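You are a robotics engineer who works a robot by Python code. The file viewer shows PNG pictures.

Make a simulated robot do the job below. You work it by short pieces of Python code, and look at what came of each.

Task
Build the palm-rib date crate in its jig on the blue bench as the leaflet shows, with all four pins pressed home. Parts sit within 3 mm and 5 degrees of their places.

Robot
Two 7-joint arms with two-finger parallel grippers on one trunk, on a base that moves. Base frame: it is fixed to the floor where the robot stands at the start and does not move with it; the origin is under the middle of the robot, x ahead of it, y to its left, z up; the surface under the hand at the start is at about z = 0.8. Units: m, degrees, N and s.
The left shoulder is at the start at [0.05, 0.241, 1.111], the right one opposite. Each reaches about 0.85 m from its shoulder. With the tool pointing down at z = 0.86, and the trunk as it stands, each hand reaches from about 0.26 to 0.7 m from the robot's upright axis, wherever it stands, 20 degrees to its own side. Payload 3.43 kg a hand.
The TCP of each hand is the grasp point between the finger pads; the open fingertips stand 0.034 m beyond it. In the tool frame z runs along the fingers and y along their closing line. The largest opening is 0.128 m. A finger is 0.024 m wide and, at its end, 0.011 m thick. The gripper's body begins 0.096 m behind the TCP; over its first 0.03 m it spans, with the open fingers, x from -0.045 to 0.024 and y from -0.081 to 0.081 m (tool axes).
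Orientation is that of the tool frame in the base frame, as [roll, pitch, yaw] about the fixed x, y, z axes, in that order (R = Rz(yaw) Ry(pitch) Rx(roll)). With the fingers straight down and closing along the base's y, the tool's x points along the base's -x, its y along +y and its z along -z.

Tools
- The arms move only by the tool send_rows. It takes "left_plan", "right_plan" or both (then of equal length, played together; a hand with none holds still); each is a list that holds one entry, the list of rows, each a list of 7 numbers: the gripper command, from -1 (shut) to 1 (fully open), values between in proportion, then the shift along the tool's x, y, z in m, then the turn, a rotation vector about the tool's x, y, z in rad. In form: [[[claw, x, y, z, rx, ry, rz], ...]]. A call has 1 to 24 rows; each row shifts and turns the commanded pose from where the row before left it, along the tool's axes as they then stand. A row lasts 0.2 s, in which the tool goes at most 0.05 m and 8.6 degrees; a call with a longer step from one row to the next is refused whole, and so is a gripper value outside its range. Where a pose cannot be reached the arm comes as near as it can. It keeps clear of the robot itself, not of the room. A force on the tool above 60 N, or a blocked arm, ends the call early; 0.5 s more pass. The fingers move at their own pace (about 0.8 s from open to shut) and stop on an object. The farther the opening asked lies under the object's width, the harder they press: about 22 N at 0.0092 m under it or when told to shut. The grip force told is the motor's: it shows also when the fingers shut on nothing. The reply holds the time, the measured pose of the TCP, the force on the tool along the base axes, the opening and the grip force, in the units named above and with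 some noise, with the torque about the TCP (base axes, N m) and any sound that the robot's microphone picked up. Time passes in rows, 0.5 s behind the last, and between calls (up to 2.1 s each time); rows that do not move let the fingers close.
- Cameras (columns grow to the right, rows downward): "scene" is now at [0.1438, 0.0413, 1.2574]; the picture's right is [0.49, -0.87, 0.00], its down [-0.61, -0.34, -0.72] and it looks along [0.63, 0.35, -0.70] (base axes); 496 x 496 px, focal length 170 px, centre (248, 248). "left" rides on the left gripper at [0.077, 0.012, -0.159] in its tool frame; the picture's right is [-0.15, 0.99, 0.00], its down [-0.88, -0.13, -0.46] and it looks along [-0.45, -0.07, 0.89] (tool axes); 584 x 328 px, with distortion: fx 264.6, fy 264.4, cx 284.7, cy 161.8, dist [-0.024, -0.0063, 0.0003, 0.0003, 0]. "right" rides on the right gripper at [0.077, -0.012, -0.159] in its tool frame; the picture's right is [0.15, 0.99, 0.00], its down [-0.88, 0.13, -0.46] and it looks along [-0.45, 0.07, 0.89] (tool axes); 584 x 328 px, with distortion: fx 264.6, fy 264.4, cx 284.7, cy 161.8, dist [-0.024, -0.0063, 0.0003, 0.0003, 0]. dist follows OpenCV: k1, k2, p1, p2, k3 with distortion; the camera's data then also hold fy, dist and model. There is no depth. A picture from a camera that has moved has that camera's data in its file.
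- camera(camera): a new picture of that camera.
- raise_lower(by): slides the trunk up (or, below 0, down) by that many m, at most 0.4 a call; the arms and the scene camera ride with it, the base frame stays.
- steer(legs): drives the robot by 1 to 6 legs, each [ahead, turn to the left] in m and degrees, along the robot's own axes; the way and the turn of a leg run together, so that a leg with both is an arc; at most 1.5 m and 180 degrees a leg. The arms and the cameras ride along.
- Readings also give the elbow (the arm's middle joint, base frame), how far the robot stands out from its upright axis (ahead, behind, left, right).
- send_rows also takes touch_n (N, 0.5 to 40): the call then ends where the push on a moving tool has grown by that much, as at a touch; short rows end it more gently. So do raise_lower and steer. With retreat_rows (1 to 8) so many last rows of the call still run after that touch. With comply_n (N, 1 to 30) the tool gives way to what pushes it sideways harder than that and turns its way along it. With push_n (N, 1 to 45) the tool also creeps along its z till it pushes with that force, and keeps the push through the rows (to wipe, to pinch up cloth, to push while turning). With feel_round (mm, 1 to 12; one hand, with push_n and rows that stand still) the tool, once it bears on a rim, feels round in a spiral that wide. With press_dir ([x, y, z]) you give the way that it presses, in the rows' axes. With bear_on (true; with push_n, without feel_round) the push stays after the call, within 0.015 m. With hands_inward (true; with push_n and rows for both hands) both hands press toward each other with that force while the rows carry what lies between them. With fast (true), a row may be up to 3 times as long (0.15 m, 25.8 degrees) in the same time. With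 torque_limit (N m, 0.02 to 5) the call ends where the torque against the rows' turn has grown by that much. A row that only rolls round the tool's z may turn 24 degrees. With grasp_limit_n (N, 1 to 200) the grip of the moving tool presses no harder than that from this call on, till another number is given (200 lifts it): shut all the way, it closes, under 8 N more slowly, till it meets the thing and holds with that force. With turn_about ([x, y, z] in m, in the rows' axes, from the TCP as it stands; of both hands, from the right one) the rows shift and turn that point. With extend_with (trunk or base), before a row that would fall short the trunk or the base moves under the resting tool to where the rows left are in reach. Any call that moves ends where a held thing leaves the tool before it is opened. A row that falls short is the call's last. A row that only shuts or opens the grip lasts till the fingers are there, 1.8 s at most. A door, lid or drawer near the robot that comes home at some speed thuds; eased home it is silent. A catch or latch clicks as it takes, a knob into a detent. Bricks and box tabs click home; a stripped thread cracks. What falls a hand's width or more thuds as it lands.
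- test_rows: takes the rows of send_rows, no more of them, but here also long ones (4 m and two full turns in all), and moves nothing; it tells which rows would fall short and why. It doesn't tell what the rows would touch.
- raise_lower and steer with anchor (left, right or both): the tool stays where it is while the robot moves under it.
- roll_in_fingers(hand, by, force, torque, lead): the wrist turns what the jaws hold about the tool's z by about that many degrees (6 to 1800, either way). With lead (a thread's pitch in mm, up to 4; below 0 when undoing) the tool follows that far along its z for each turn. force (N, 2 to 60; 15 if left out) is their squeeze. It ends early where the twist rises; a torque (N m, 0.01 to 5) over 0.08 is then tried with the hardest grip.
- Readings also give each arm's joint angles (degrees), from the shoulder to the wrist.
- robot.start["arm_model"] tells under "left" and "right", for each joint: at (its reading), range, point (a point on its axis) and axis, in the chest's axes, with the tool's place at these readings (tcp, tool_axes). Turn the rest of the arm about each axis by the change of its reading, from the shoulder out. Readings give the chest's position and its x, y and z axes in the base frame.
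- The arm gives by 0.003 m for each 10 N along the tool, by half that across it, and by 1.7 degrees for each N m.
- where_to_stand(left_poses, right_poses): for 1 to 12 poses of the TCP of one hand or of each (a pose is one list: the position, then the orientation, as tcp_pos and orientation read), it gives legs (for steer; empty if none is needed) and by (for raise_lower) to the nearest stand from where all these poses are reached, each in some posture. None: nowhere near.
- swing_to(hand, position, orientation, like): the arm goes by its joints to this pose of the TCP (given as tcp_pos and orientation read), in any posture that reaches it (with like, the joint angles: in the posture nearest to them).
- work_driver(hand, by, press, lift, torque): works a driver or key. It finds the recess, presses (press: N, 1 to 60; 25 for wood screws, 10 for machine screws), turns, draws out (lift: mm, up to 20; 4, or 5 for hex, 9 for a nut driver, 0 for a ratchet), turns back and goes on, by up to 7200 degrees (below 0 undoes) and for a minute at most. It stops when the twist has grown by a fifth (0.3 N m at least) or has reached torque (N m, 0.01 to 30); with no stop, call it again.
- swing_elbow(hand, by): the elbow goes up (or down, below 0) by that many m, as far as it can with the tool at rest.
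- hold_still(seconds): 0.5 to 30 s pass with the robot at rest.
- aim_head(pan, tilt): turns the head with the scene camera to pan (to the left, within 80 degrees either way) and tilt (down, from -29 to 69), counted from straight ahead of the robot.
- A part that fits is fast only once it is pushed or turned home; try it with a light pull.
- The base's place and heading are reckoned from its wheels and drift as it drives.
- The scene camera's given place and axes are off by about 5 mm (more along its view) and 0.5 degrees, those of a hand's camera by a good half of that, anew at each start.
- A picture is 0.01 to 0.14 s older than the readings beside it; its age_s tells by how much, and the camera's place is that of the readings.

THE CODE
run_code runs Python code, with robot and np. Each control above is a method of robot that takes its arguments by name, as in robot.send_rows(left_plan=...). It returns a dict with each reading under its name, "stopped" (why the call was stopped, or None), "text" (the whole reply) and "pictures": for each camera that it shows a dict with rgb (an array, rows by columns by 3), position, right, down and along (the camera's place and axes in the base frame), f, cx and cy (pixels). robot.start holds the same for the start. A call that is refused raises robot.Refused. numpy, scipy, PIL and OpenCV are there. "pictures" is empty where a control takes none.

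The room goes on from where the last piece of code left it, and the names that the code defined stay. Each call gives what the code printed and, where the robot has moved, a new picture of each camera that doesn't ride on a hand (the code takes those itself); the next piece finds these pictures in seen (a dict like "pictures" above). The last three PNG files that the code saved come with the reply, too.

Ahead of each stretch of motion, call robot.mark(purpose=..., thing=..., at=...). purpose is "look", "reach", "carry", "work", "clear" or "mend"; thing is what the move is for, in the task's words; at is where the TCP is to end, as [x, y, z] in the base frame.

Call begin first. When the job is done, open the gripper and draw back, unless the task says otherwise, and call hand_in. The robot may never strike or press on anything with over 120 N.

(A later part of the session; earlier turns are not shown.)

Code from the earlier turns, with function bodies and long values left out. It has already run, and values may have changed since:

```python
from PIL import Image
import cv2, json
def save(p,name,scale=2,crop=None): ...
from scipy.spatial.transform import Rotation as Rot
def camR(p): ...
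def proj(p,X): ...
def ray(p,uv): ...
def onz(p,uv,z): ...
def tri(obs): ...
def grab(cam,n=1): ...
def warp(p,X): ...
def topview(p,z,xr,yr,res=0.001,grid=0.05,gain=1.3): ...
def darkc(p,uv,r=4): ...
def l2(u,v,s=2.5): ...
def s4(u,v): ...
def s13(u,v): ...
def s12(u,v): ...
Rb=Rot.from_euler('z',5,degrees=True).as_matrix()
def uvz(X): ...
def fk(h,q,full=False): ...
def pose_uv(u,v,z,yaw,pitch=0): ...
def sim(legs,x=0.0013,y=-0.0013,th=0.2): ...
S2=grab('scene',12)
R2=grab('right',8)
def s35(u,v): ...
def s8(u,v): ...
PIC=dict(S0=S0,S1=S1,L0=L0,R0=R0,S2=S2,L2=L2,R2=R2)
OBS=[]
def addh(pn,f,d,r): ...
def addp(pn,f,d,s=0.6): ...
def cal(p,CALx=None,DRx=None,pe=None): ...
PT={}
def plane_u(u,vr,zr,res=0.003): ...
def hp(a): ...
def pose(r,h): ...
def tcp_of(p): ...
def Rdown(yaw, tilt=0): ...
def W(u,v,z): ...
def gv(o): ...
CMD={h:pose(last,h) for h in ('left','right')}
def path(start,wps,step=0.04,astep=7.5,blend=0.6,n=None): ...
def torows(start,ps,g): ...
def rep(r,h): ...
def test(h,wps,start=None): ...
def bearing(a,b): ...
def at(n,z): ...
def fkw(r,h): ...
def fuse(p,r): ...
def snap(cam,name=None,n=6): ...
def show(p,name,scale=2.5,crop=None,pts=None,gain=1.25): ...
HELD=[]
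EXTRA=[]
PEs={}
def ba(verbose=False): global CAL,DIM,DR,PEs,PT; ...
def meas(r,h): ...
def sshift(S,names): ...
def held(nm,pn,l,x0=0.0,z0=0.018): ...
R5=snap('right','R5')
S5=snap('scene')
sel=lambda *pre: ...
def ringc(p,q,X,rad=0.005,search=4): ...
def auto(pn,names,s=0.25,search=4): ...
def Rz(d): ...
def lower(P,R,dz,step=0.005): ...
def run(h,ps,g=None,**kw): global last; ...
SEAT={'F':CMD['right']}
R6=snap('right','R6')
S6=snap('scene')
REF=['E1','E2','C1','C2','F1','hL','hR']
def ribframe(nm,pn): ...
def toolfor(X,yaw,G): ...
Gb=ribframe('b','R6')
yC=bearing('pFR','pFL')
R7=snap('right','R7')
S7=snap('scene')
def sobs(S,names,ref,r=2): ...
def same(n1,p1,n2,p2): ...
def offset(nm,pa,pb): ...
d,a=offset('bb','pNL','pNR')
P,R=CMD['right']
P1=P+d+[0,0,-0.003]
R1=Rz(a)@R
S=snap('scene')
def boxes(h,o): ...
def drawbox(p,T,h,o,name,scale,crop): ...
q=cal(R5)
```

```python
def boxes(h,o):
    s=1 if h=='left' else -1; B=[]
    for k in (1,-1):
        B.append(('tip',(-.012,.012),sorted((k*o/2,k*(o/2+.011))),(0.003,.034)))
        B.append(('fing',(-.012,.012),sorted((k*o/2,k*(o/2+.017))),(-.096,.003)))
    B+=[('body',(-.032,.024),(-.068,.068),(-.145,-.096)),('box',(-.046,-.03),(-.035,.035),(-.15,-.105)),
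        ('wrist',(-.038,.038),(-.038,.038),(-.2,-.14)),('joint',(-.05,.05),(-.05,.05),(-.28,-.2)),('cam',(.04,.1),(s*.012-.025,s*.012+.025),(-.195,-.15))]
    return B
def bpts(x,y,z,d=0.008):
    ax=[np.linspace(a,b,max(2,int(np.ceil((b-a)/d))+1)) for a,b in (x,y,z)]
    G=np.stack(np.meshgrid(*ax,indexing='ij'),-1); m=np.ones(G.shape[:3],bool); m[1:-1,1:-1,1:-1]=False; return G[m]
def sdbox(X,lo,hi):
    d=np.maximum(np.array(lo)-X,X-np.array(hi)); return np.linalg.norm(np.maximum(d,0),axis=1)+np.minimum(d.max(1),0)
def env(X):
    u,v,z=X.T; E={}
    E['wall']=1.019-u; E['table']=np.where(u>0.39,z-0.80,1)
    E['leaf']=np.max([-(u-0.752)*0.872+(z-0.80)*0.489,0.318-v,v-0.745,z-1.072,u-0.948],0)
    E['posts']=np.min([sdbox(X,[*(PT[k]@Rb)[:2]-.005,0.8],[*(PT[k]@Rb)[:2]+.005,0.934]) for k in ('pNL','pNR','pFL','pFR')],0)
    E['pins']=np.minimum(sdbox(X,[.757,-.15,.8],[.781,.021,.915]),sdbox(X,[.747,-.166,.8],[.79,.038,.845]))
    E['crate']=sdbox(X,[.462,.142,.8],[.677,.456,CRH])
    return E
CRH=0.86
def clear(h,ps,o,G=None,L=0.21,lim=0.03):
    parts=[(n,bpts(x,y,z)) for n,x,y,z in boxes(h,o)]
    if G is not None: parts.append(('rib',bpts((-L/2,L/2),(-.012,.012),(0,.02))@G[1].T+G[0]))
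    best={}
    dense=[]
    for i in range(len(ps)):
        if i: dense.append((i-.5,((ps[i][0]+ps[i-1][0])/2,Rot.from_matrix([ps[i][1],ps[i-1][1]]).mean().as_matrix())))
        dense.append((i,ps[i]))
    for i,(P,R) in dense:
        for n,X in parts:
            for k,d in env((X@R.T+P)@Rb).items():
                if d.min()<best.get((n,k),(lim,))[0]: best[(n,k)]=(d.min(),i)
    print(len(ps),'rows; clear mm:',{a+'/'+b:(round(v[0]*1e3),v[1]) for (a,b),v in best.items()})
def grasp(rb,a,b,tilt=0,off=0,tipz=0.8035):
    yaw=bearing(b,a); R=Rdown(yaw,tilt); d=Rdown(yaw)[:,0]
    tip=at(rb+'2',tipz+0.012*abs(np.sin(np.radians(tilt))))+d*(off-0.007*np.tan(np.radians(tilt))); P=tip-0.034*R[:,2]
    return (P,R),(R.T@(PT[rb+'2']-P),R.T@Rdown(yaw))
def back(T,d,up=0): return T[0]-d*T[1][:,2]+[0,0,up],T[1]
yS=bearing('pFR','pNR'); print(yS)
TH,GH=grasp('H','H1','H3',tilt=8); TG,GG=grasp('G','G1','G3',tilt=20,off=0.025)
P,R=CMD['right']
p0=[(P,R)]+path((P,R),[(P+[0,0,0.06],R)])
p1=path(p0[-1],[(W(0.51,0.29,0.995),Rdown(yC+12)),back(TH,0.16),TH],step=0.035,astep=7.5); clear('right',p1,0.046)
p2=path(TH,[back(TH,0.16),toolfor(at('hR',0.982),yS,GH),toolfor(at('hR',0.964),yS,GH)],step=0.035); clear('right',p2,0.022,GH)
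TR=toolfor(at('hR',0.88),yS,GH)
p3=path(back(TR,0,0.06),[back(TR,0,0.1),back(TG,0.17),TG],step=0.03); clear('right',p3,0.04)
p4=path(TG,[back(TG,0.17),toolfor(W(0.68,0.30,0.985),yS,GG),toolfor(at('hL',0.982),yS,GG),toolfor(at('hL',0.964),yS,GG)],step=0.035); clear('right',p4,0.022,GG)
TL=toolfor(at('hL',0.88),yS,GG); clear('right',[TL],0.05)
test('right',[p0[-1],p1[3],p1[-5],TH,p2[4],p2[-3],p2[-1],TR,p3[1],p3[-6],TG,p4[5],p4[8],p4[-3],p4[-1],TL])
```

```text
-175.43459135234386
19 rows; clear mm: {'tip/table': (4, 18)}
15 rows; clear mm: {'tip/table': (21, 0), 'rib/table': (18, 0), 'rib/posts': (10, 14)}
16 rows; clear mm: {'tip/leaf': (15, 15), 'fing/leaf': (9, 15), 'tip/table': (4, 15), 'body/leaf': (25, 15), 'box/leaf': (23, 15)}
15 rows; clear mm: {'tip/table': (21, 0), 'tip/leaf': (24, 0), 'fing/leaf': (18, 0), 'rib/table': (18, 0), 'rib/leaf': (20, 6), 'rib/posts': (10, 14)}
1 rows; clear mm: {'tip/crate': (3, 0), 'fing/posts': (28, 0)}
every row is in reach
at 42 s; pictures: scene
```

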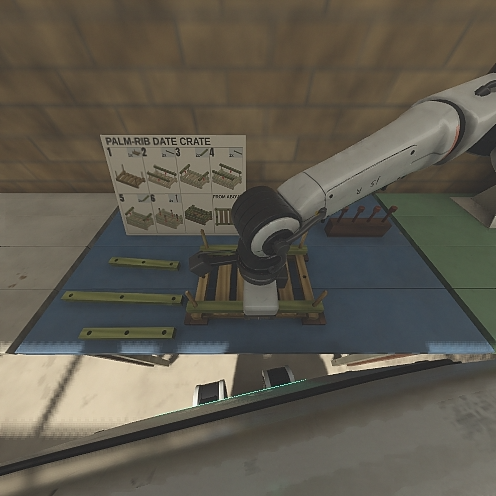

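```python
TH,GH=grasp('H','H1','H3',tilt=8,tipz=0.8045)
P,R=CMD['right']
robot.mark(purpose='clear',thing='second long palm rib',at=list(P+[0,0,0.06]))
r=run('right',[(P,R)]+path((P,R),[(P+[0,0,0.06],R)]),gv(0.046))
robot.mark(purpose='reach',thing='short palm rib',at=list(TH[0]))
ps=path(CMD['right'],[(W(0.51,0.29,0.995),Rdown(yC+12)),back(TH,0.16),TH],step=0.035,astep=7.5)
r=run('right',ps+[ps[-1]]*2,[gv(0.046)]*(len(ps)+1)+[-1])
def held(nm,pn,l,G=None):
    P,R=PIC[pn]['tcp']
    if G is None: G=(np.array([0,0,0.018]),np.eye(3))
    for k,s in (('1',1),('2',0),('3',-1)): PT[nm+k]=P+R@(G[0]+G[1][:,0]*s*DIM[l]/2)
    HELD.append((nm,pn,l))
R8=snap('right','R8'); S8=snap('scene'); held('i','R8',2,GH)
show(R8,'r.png',pts=sel('i','G','n','D')); show(S8,'s.png',6,(150,150,380,340),pts=sel('i'))
def cratecheck(S,names=('hL','hR','E1','E2','C1','C2','F1')):
    print({n:tuple(np.round(ringc(S,cal(S2),PT[n],search=1.5)-ringc(S2,cal(S2),PT[n],search=1.5),2).tolist()) for n in names})
cratecheck(S8)
```

```text
right t 43.8 stop: None | uvz [0.4856 0.3004 0.9373] ori [179.9, -0.3, 94.6] err mm [ 0.  -0.   0.4] deg [ 0.06 -0.06  0.01] F [-0.1, 0.6, 0.6] T [-0.05, 0.01, -0.02] gap 0.0457 gf 0.1 
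   q [114.2, 23.8, -98.8, 126.7, -71.3, 78.0, 19.3] elbow [0.563 0.014 1.229] chest z 1.112
    right joints allow a turn about the tool's z of : [220.0, -190.0]
right t 48.9 stop: None | uvz [0.8577 0.2093 0.8404] ori [-179.8, 8.2, -176.4] err mm [ 0.3 -0.2  0.6] deg [-0.2  -0.2  -0.03] F [0.0, -0.7, 0.3] T [0.0, -0.02, -0.04] gap 0.0216 gf 21.9 
   q [90.0, 22.3, -98.4, 54.6, -90.9, 77.2, -135.9] elbow [0.589 0.028 1.106] chest z 1.1107
    left_mean force : [-0.11, -0.04, -0.32]
    right_mean force : [0.17, 0.06, 0.05]
    right joints allow a turn about the tool's z of : [310.0, -30.0]
{'hL': (-0.36, -0.2), 'hR': (-0.17, -0.09), 'E1': (-0.07, 0.02), 'E2': (-0.16, -0.0), 'C1': (-0.05, -0.04), 'C2': (-0.07, -0.05), 'F1': (-0.16, -0.07)}
at 49 s; pictures: scene, r.png, s.png
```

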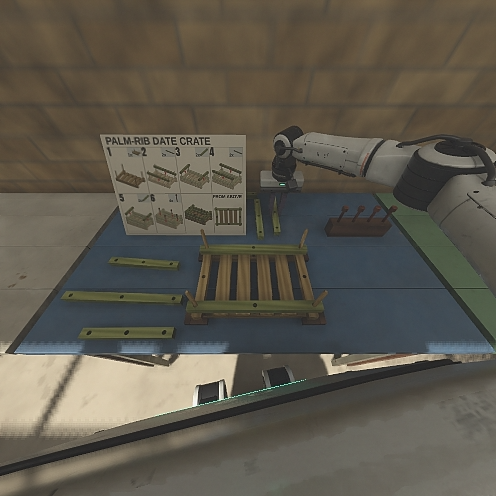

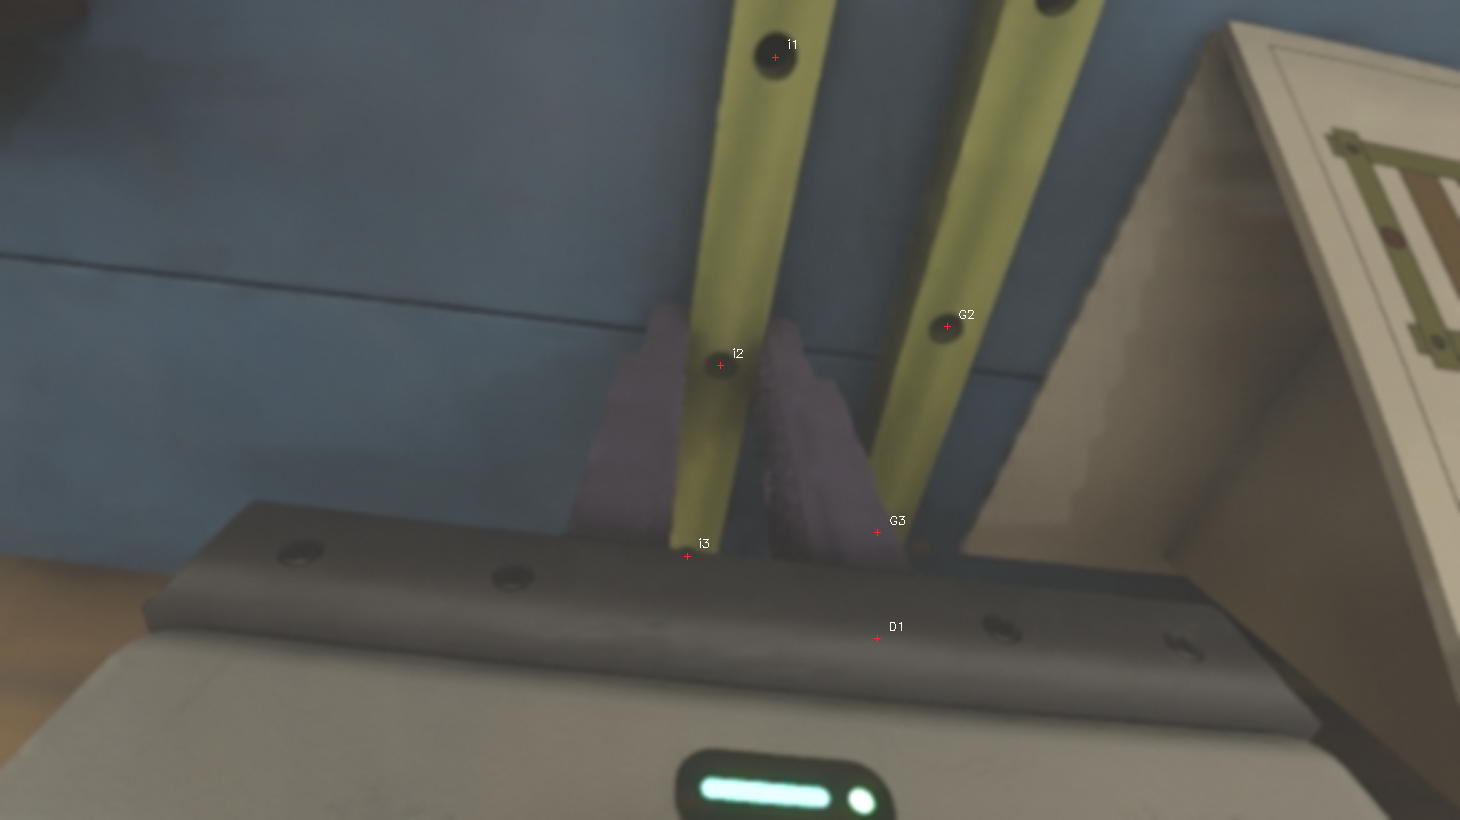

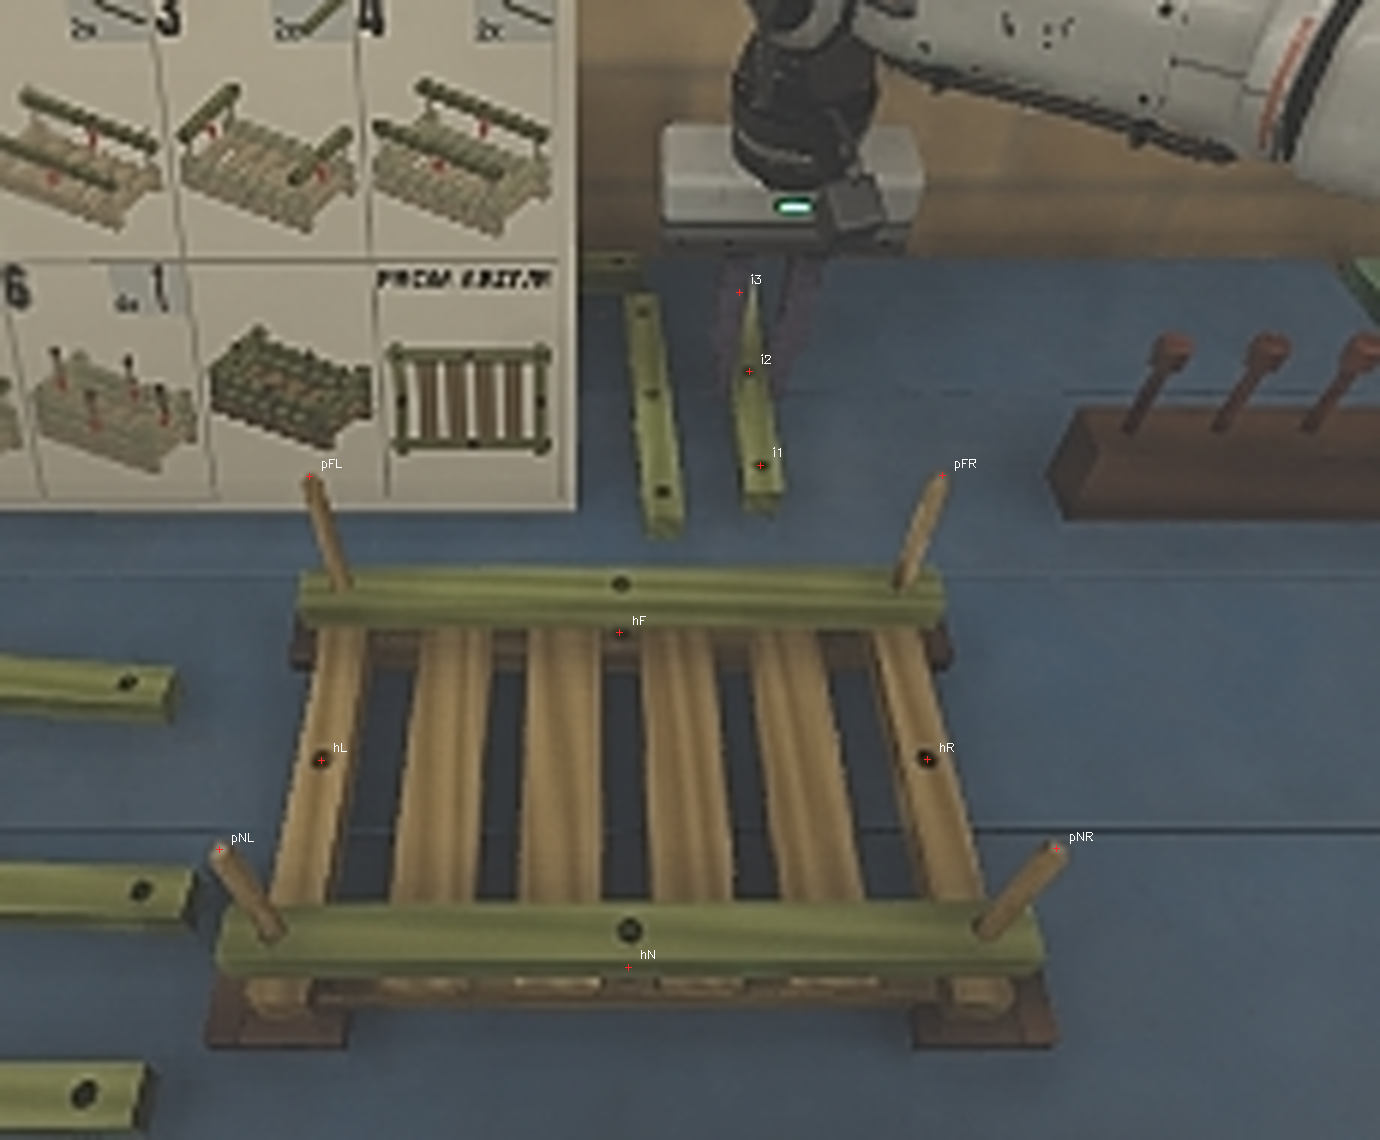

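```python
REF=['E1','E2','C1','C2','F1','F2']
auto('R8',['i1','i2','G2']); OBS.append(('R8','lRR',l2(961,554),0.7))
EXTRA.append(lambda Q,d:[(Q['i2'][2]-d[0])/0.0003,(Q['i1'][2]-d[0])/0.0004])
ba(); print(uvz(PT['lRR']))
Gi=ribframe('i','R8'); yS=bearing('pFR','pNR')
CMD['right']=R8['tcp']
robot.mark(purpose='carry',thing='short palm rib',at=list(toolfor(at('hR',0.88),yS,Gi)[0]))
ps=path(CMD['right'],[back(CMD['right'],0.16),toolfor(at('hR',0.982),yS,Gi),toolfor(at('hR',0.964),yS,Gi)],step=0.035,blend=0.5); clear('right',ps,0.022,Gi)
r=run('right',ps)
R9=snap('right','R9'); S9=snap('scene'); held('ii','R9',2,Gi)
show(R9,'r.png',pts=sel('ii','G','n')); show(S9,'s.png',6,(170,170,410,350),pts=sel('ii'))
```

```text
R8 i1 [309.8  22.3] [ 0. -0.]; R8 i2 [287.9 145.9] [-0.   0.1]; R8 G2 [377.9 131.2] [-0.5  0.9]; 
cost 61.4 n 282 dim [0.821  0.2701 0.1698 0.9339] [2.13 0.34 0.27 2.15]
scene [ -1.6  -2.7   6.3 -14.   -4.1  -2.1] [0.8 1.5 1.6 1.3 1.4 1.2]
left [-0.7 -2.3  1.1 -1.2 -1.2 -1.1] [0.9 1.3 1.9 2.  1.4 1.4]
right [-2.4  1.9 -6.2 -2.1  1.1 -3.7] [0.3 1.1 1.8 1.3 1.  1.1]
hF [0.6544 0.298  0.8214] [0.4 0.3 2.2]
hL [0.5707 0.4337 0.841 ] [0.4 0.4 2.1]
hN [0.4847 0.2993 0.8215] [0.4 0.4 2.2]
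hR [0.5685 0.1636 0.841 ] [0.4 0.3 2.1]
crate yaw 94.54276890585905
[0.946 0.318 0.806]
rib in tool [-0.5  0.  19.1] [ 0.    8.25 -0.  ]
15 rows; clear mm: {'tip/table': (22, 0), 'rib/table': (19, 0), 'rib/posts': (10, 14)}
right t 52.2 stop: None | uvz [0.5639 0.1638 0.984 ] ori [179.9, 7.9, -175.4] err mm [-1.3  0.1  1.2] deg [0.1  0.35 0.07] F [0.5, 0.6, -0.8] T [0.0, 0.0, 0.01] gap 0.0216 gf 22.0 
   q [113.4, 54.9, -91.5, 131.8, -76.2, 93.8, -93.0] elbow [ 0.498 -0.131  1.187] chest z 1.1118
    right joints allow a turn about the tool's z of : [270.0, -80.0]
at 52 s; pictures: scene, r.png, s.png
```

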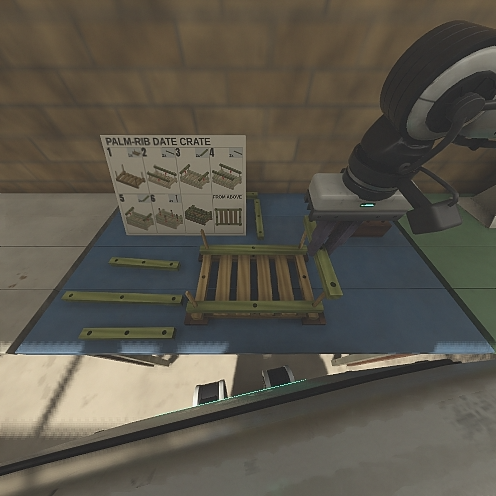

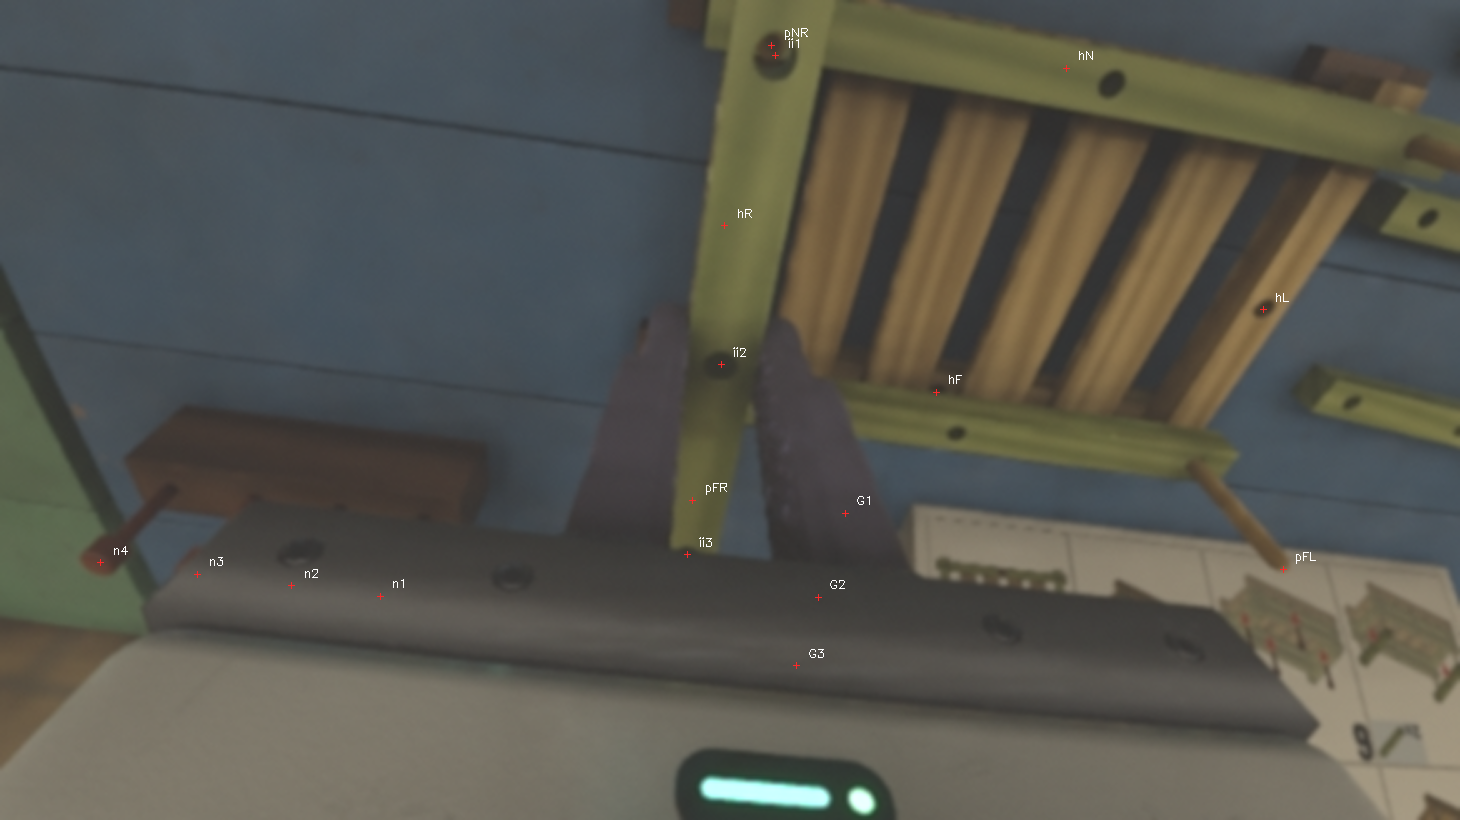

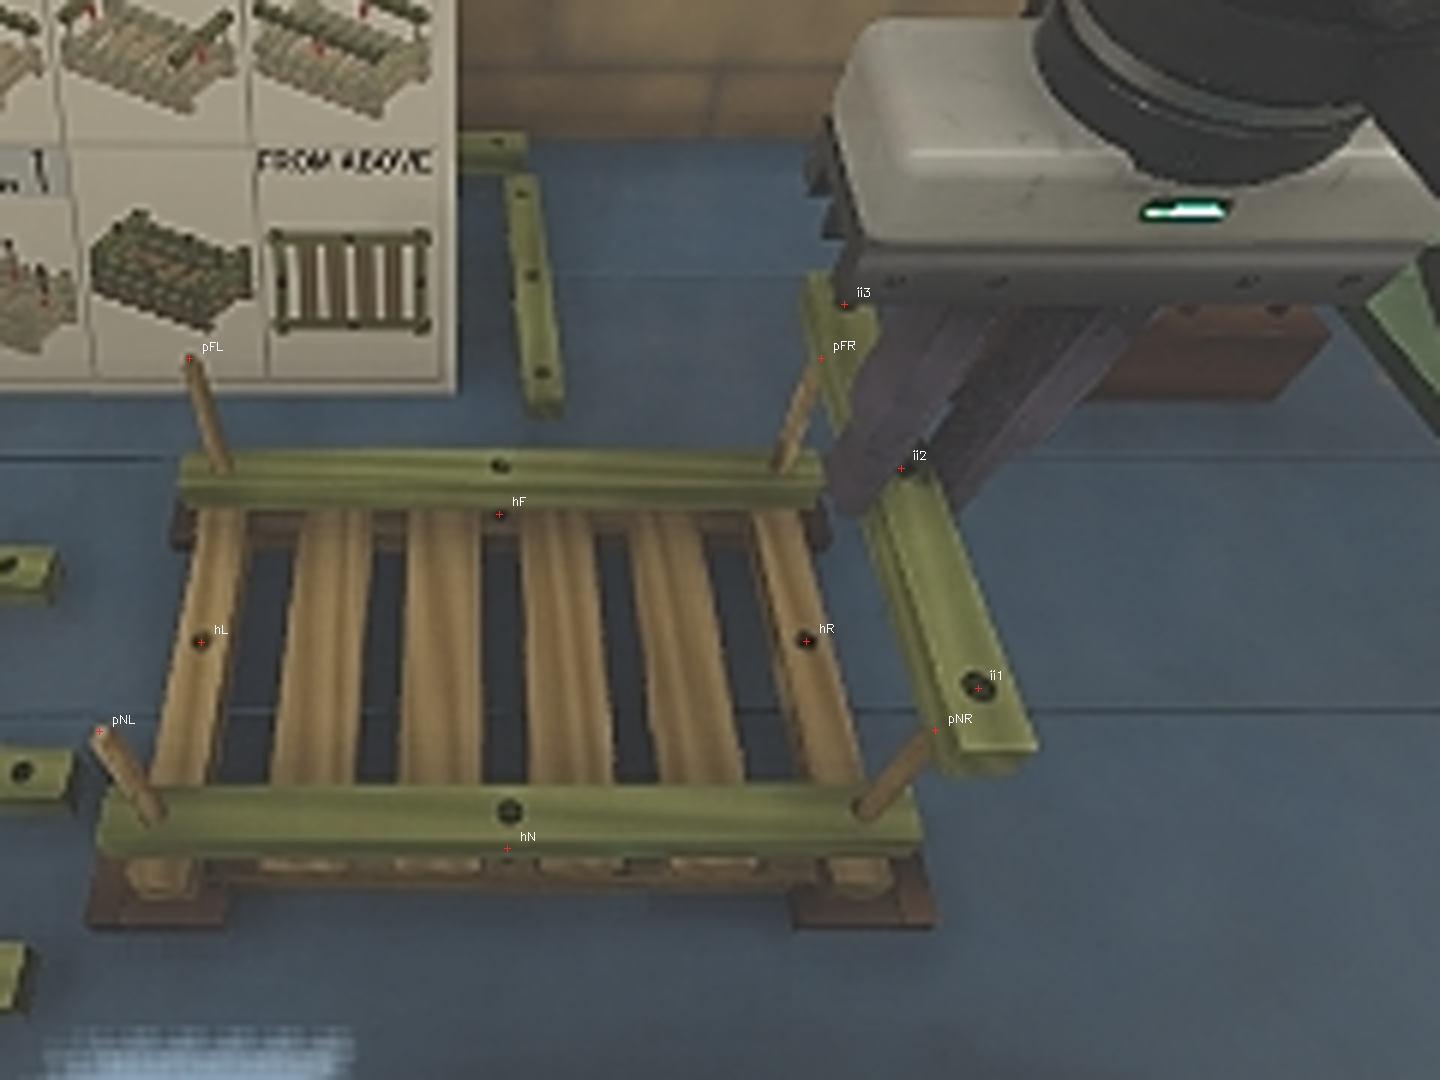

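```python
auto('R9',['hL','C1','F1'],search=2.5); same('i','R8','ii','R9'); OBS.append(('R9','ii1',np.array([309.8,22.3]),0.4)); sobs(S9,['ii1'],REF)
OBS.append(('R9','n4',l2(96,564),0.8))
ba(); d,a=offset('ii','pNR','pFR')
def seat(h,pn,nm,G,d,a,ztop,touch=6):
    assert np.linalg.norm(d)<0.006 and abs(a)<1.0
    CMD[h]=PIC[pn]['tcp']; P,R=CMD[h]
    Rr=R@G[1]; yaw=np.degrees(np.arctan2(Rr[1,0],Rr[0,0]))+a
    P1,R1=toolfor(P+R@G[0]+d+[0,0,-0.003],yaw,G)
    return run(h,[(P1,R1)]+lower(P1,R1,PT[nm+'2'][2]-0.003-ztop+0.0015),touch_n=touch)
r=seat('right','R9','ii',Gi,d,a,PT['hR'][2]+0.04)
S=snap('scene'); show(S,'s.png',6,(170,170,410,350),pts={}); show(snap('right'),'r.png',pts={})
```

```text
R9 hL [505.2 123. ] [ 0.4 -0.3]; R9 C1 [570.8  86.9] [ 0.4 -0.8]; R9 F1 [540.4 160.5] [ 0.2 -0.5]; 
slip px [-0.1 -0. ]
scene shift [0.01 0.12] [ 0.0001 -0.0001  0.0008]
ii1 [-0.31 -0.07]
cost 63.5 n 295 dim [0.8204 0.2702 0.1698 0.9333] [1.95 0.33 0.27 1.98]
scene [ -1.8  -2.5   6.6 -13.9  -4.3  -2.1] [0.7 1.3 1.5 1.3 1.3 1.1]
left [-0.6 -2.5  1.6 -1.4 -1.1 -1.2] [0.9 1.3 1.8 2.  1.4 1.4]
right [-2.4  1.5 -5.7 -1.8  1.1 -4. ] [0.2 1.  1.7 1.3 0.9 1. ]
hF [0.6544 0.298  0.8208] [0.4 0.3 2. ]
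hL [0.5706 0.4338 0.8405] [0.4 0.4 2. ]
hN [0.4847 0.2994 0.8209] [0.4 0.4 2. ]
hR [0.5684 0.1636 0.8405] [0.4 0.3 2. ]
crate yaw 94.54579792098428
ii1 pNR [-0.5 -0.9 31.4]
ii3 pFR [-0.5 -0.7 31.7]
corr [0.5 0.8 0. ] -0.04
right t 56.2 stop: None | uvz [0.5657 0.1622 0.8981] ori [180.0, 8.5, -175.3] err mm [ 1.1 -1.4 -0.3] deg [-0.   -0.25  0.1 ] F [0.2, 0.2, 3.6] T [-0.03, 0.06, -0.05] gap 0.0216 gf 21.6 
   q [104.0, 55.5, -99.9, 135.8, -91.8, 85.5, -89.9] elbow [ 0.504 -0.134  1.153] chest z 1.1102
    right joints allow a turn about the tool's z of : [260.0, -80.0]
at 56 s; pictures: scene, s.png, r.png
```

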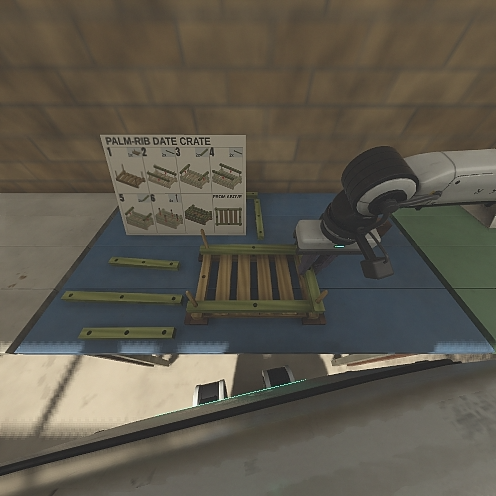

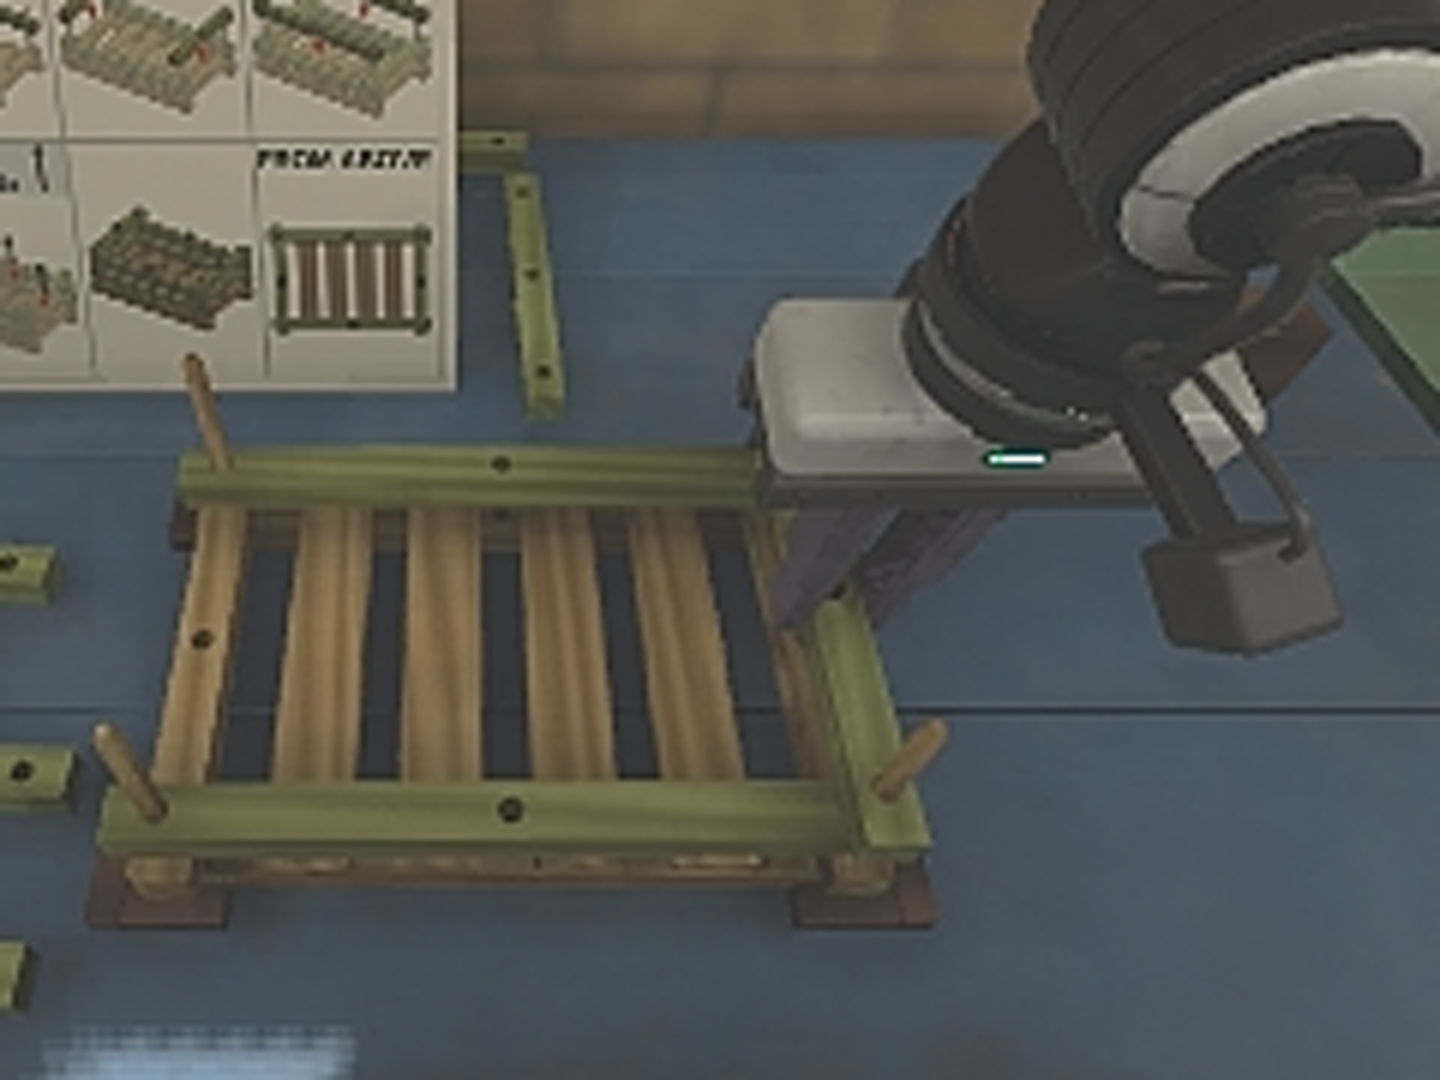

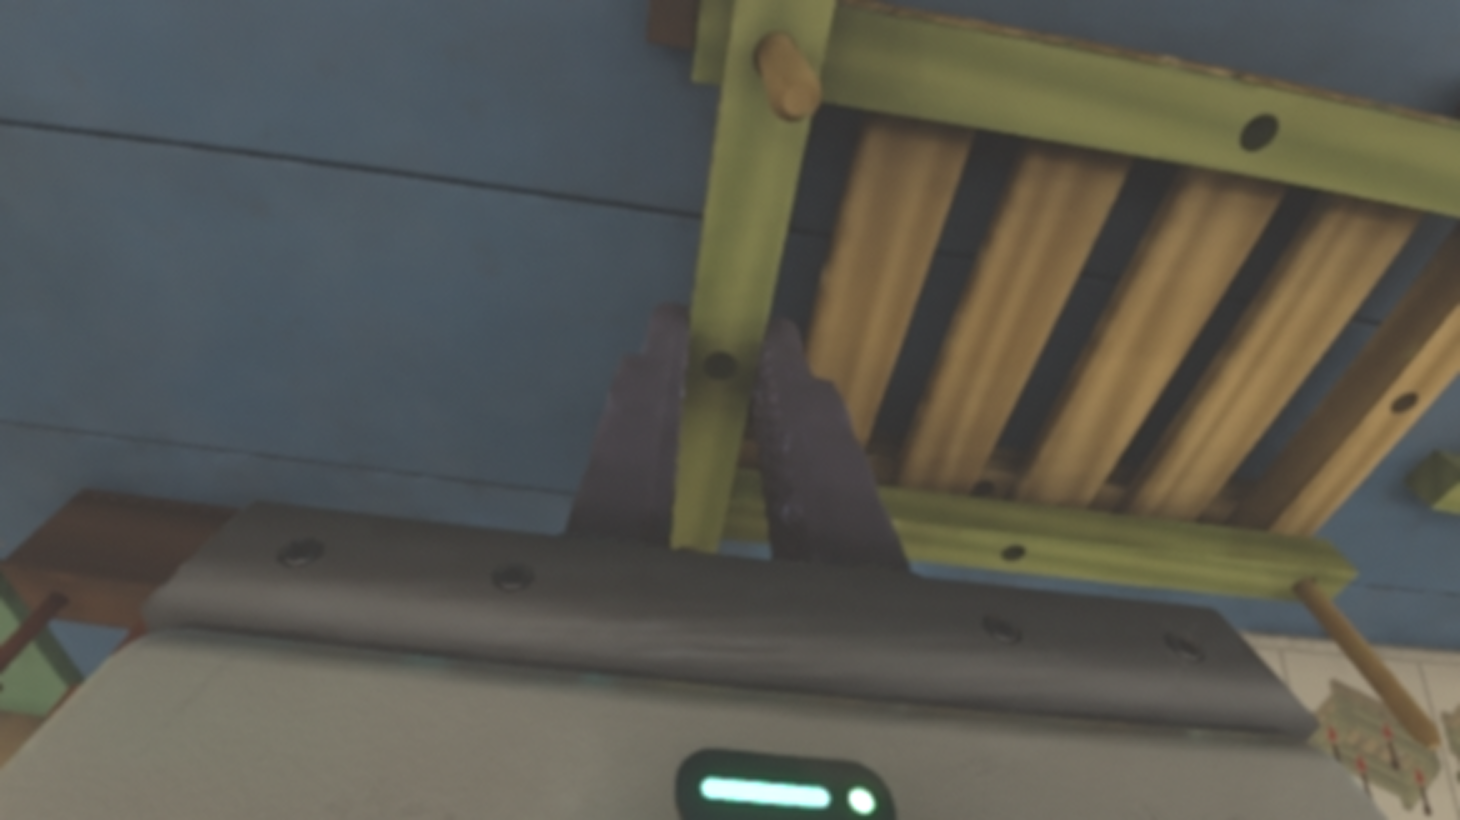

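```python
CRH=0.881; SEAT['R']=CMD['right']
TG,GG=grasp('G','G1','G3',tilt=20,off=0.025,tipz=0.804); TG=(TG[0]+W(0,-0.0005,0),TG[1])
P,R=CMD['right']
robot.mark(purpose='clear',thing='short palm rib',at=list(P+[0,0,0.05]))
r=run('right',[(P,R)]+path((P,R),[(P+[0,0,0.05],R)]),gv(0.04))
robot.mark(purpose='reach',thing='second short palm rib',at=list(TG[0]))
ps=path(CMD['right'],[(P+W(0.015,0.02,0.085),R),back(TG,0.15),TG],step=0.03); clear('right',ps,0.04)
r=run('right',ps+[ps[-1]]*2,[gv(0.04)]*(len(ps)+1)+[-1])
R10=snap('right','R10'); S10=snap('scene'); held('g','R10',2,GG)
show(R10,'r.png',pts=sel('g','n','D')); show(S10,'s.png',6,(150,150,380,340),pts=sel('g'))
cratecheck(S10,('hL','E1','C1','F1'))
```

```text
right t 57.9 stop: None | uvz [0.5657 0.1646 0.9484] ori [180.0, 8.5, -175.3] err mm [ 0.1  1.4 -0.1] deg [-0.    0.    0.03] F [0.2, 0.1, -0.6] T [-0.01, -0.01, 0.0] gap 0.0394 gf 0.1 
   q [109.1, 55.3, -94.1, 134.1, -82.6, 90.6, -91.5] elbow [ 0.504 -0.134  1.173] chest z 1.1101
    right joints allow a turn about the tool's z of : [260.0, -80.0]
15 rows; clear mm: {'tip/posts': (20, 3), 'tip/leaf': (15, 14), 'fing/leaf': (9, 14), 'tip/table': (4, 14), 'body/leaf': (25, 14), 'box/leaf': (23, 14)}
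right t 62.0 stop: None | uvz [0.8072 0.2699 0.8401] ori [-179.8, 19.8, -173.9] err mm [ 1.3 -1.4  0. ] deg [-0.19  0.2  -0.26] F [-0.1, 0.2, 1.0] T [-0.06, -0.04, 0.01] gap 0.0211 gf 21.5 
   q [92.7, 25.2, -103.2, 81.4, -104.7, 70.7, -110.8] elbow [0.586 0.01  1.121] chest z 1.1117
    left_mean force : [-0.15, -0.03, -0.16]
    right_mean force : [0.08, 0.23, -0.11]
    right joints allow a turn about the tool's z of : [310.0, -60.0]
{'hL': (-0.27, -0.04), 'E1': (-0.05, 0.11), 'C1': (-0.02, 0.06), 'F1': (0.07, 0.02)}
at 62 s; pictures: scene, r.png, s.png
```

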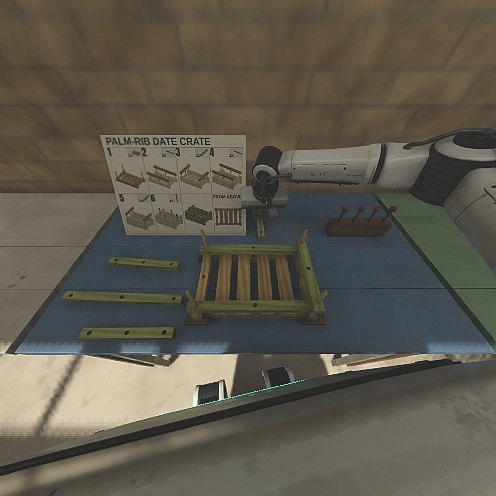

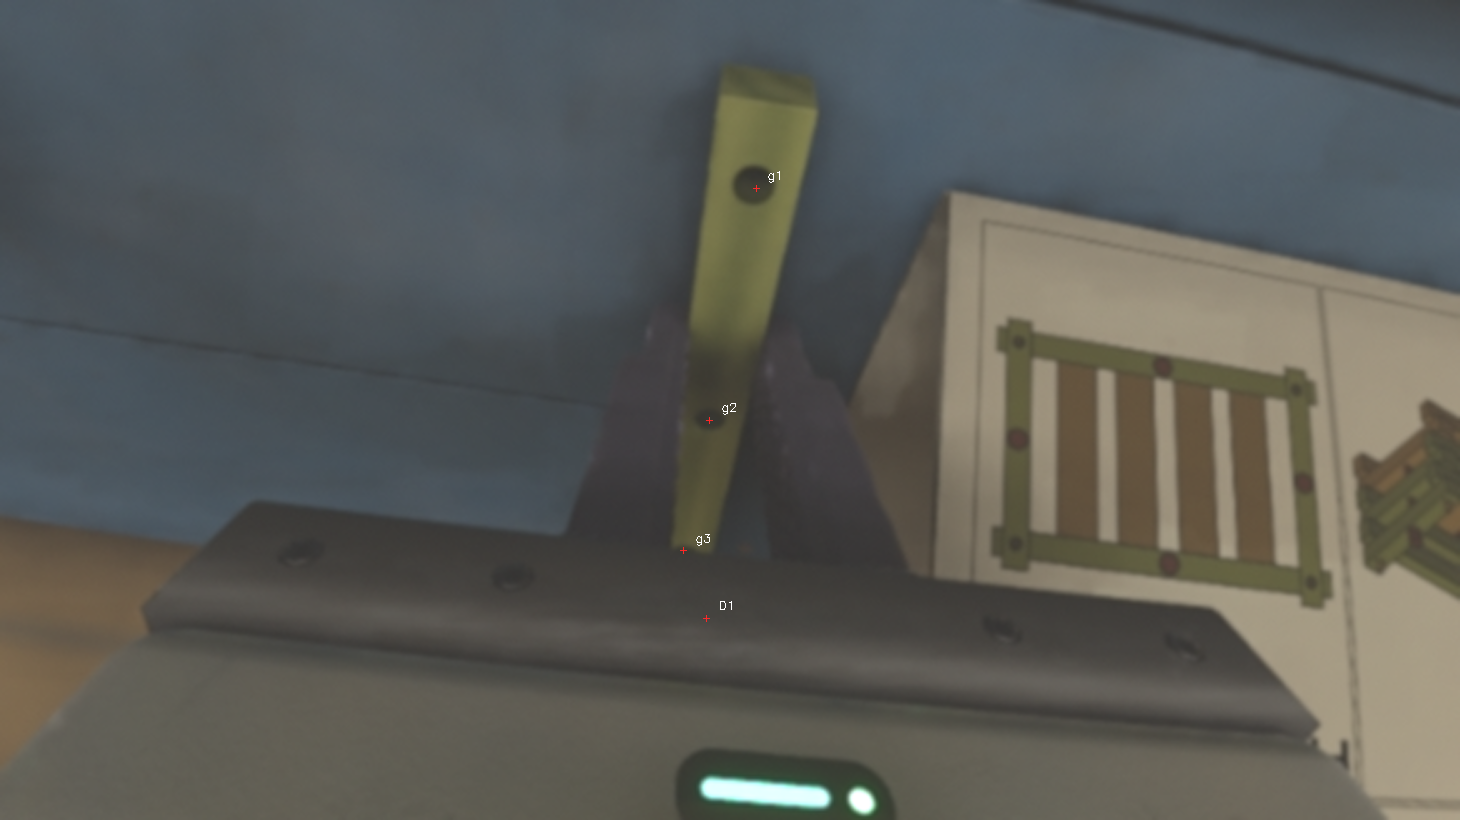

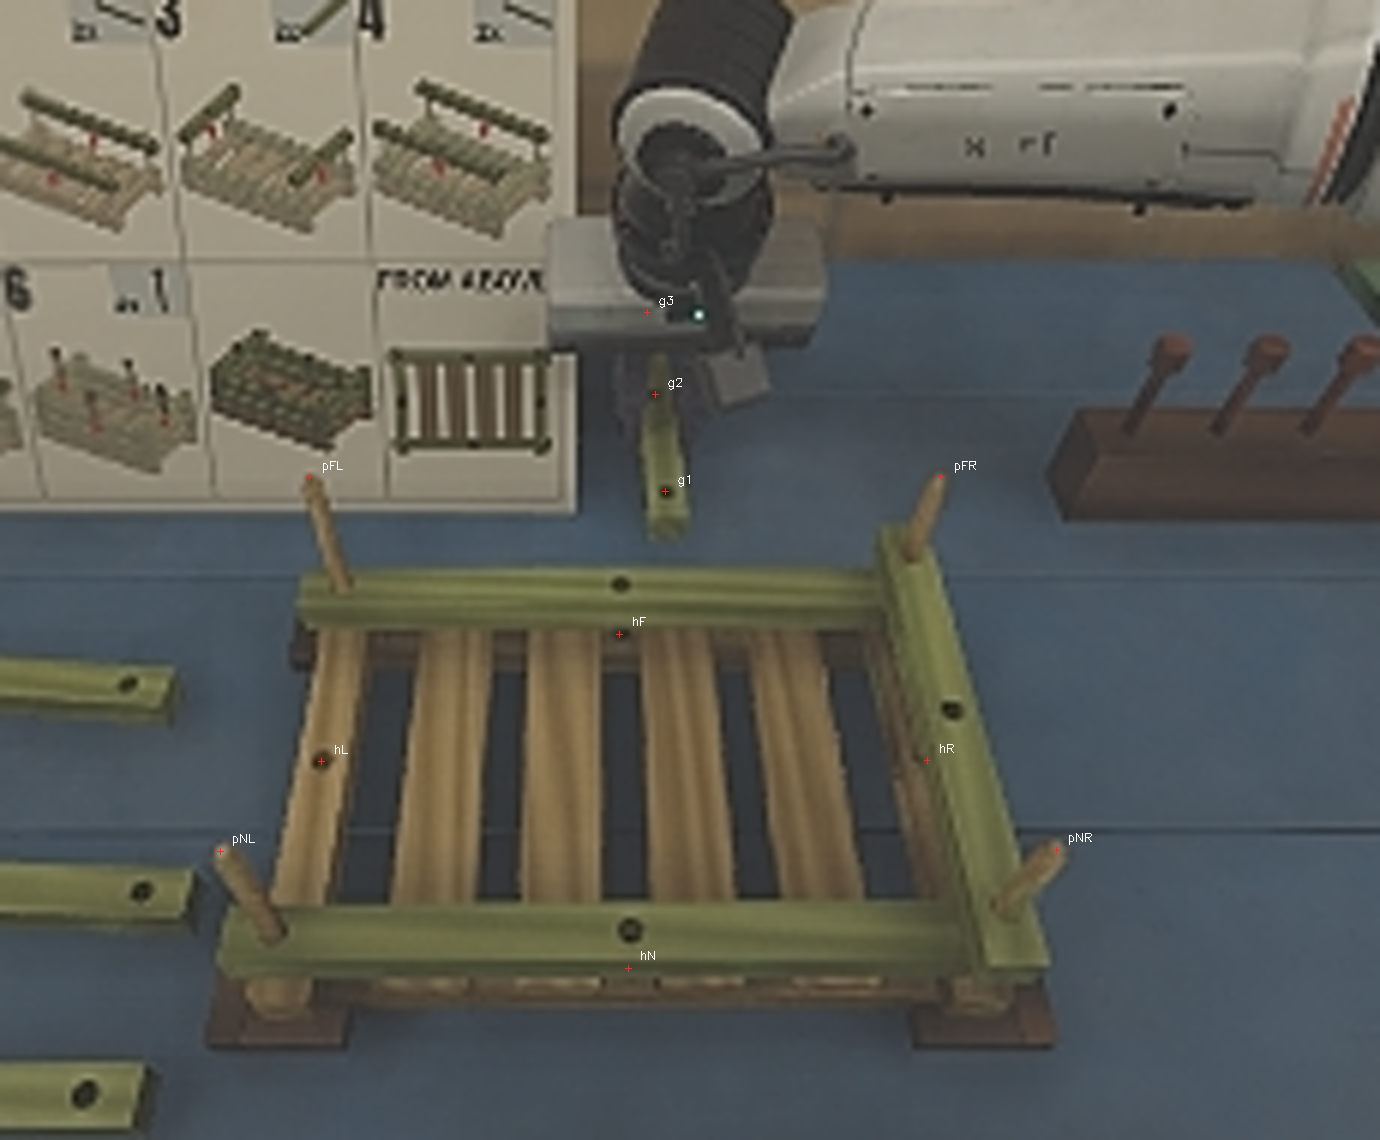

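```python
auto('R10',['g1','g2'])
EXTRA.append(lambda Q,d:[(Q['g2'][2]-d[0])/0.0003,(Q['g1'][2]-d[0])/0.0004])
ba()
Gg=ribframe('g','R10')
CMD['right']=R10['tcp']
robot.mark(purpose='carry',thing='second short palm rib',at=list(toolfor(at('hL',0.88),yS,Gg)[0]))
ps=path(CMD['right'],[back(CMD['right'],0.16),toolfor(W(0.68,0.285,0.985),yS,Gg),toolfor(at('hL',0.982),yS,Gg),toolfor(at('hL',0.966),yS,Gg)],step=0.033,blend=0.5); clear('right',ps,0.022,Gg)
r=run('right',ps)
R11=snap('right','R11'); S11=snap('scene'); held('gg','R11',2,Gg)
show(R11,'r.png',pts=sel('gg','C','F')); show(S11,'s.png',6,(110,170,350,350),pts=sel('gg'))
```

```text
R10 g1 [301.   73.7] [-0.9 -1.2]; R10 g2 [283.4 167.3] [ 0.  -0.3]; 
cost 65.4 n 299 dim [0.8203 0.2702 0.1698 0.9332] [1.93 0.33 0.27 1.96]
scene [ -1.9  -2.4   6.7 -13.9  -4.6  -2.3] [0.7 1.3 1.5 1.3 1.3 1.1]
left [-0.5 -2.4  1.7 -1.3 -1.  -1.4] [0.9 1.3 1.8 2.  1.4 1.4]
right [-2.3  1.5 -5.7 -1.9  1.4 -4.3] [0.2 1.  1.7 1.3 0.9 1. ]
hF [0.6544 0.298  0.8207] [0.4 0.3 2. ]
hL [0.5707 0.4338 0.8404] [0.4 0.4 1.9]
hN [0.4847 0.2994 0.8208] [0.4 0.4 2. ]
hR [0.5684 0.1636 0.8404] [0.4 0.3 1.9]
crate yaw 94.53005666496574
rib in tool [-24.8   0.   29.8] [ 0.   19.86  0.  ]
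16 rows; clear mm: {'tip/table': (20, 0), 'tip/leaf': (26, 0), 'fing/leaf': (20, 0), 'rib/table': (17, 0), 'rib/crate': (27, 2.5), 'rib/leaf': (27, 6.5), 'rib/posts': (12, 15)}
right t 65.7 stop: None | uvz [0.5363 0.4328 0.9846] ori [179.9, 19.8, -175.5] err mm [-0.9 -1.3 -1. ] deg [ 0.09  0.06 -0.01] F [0.2, -0.5, -2.0] T [0.02, 0.03, 0.02] gap 0.0211 gf 21.9 
   q [113.5, -1.5, -90.8, 103.3, -85.4, 91.4, -65.7] elbow [0.554 0.149 1.234] chest z 1.1112
    right joints allow a turn about the tool's z of : [240.0, -100.0]
at 66 s; pictures: scene, r.png, s.png
```

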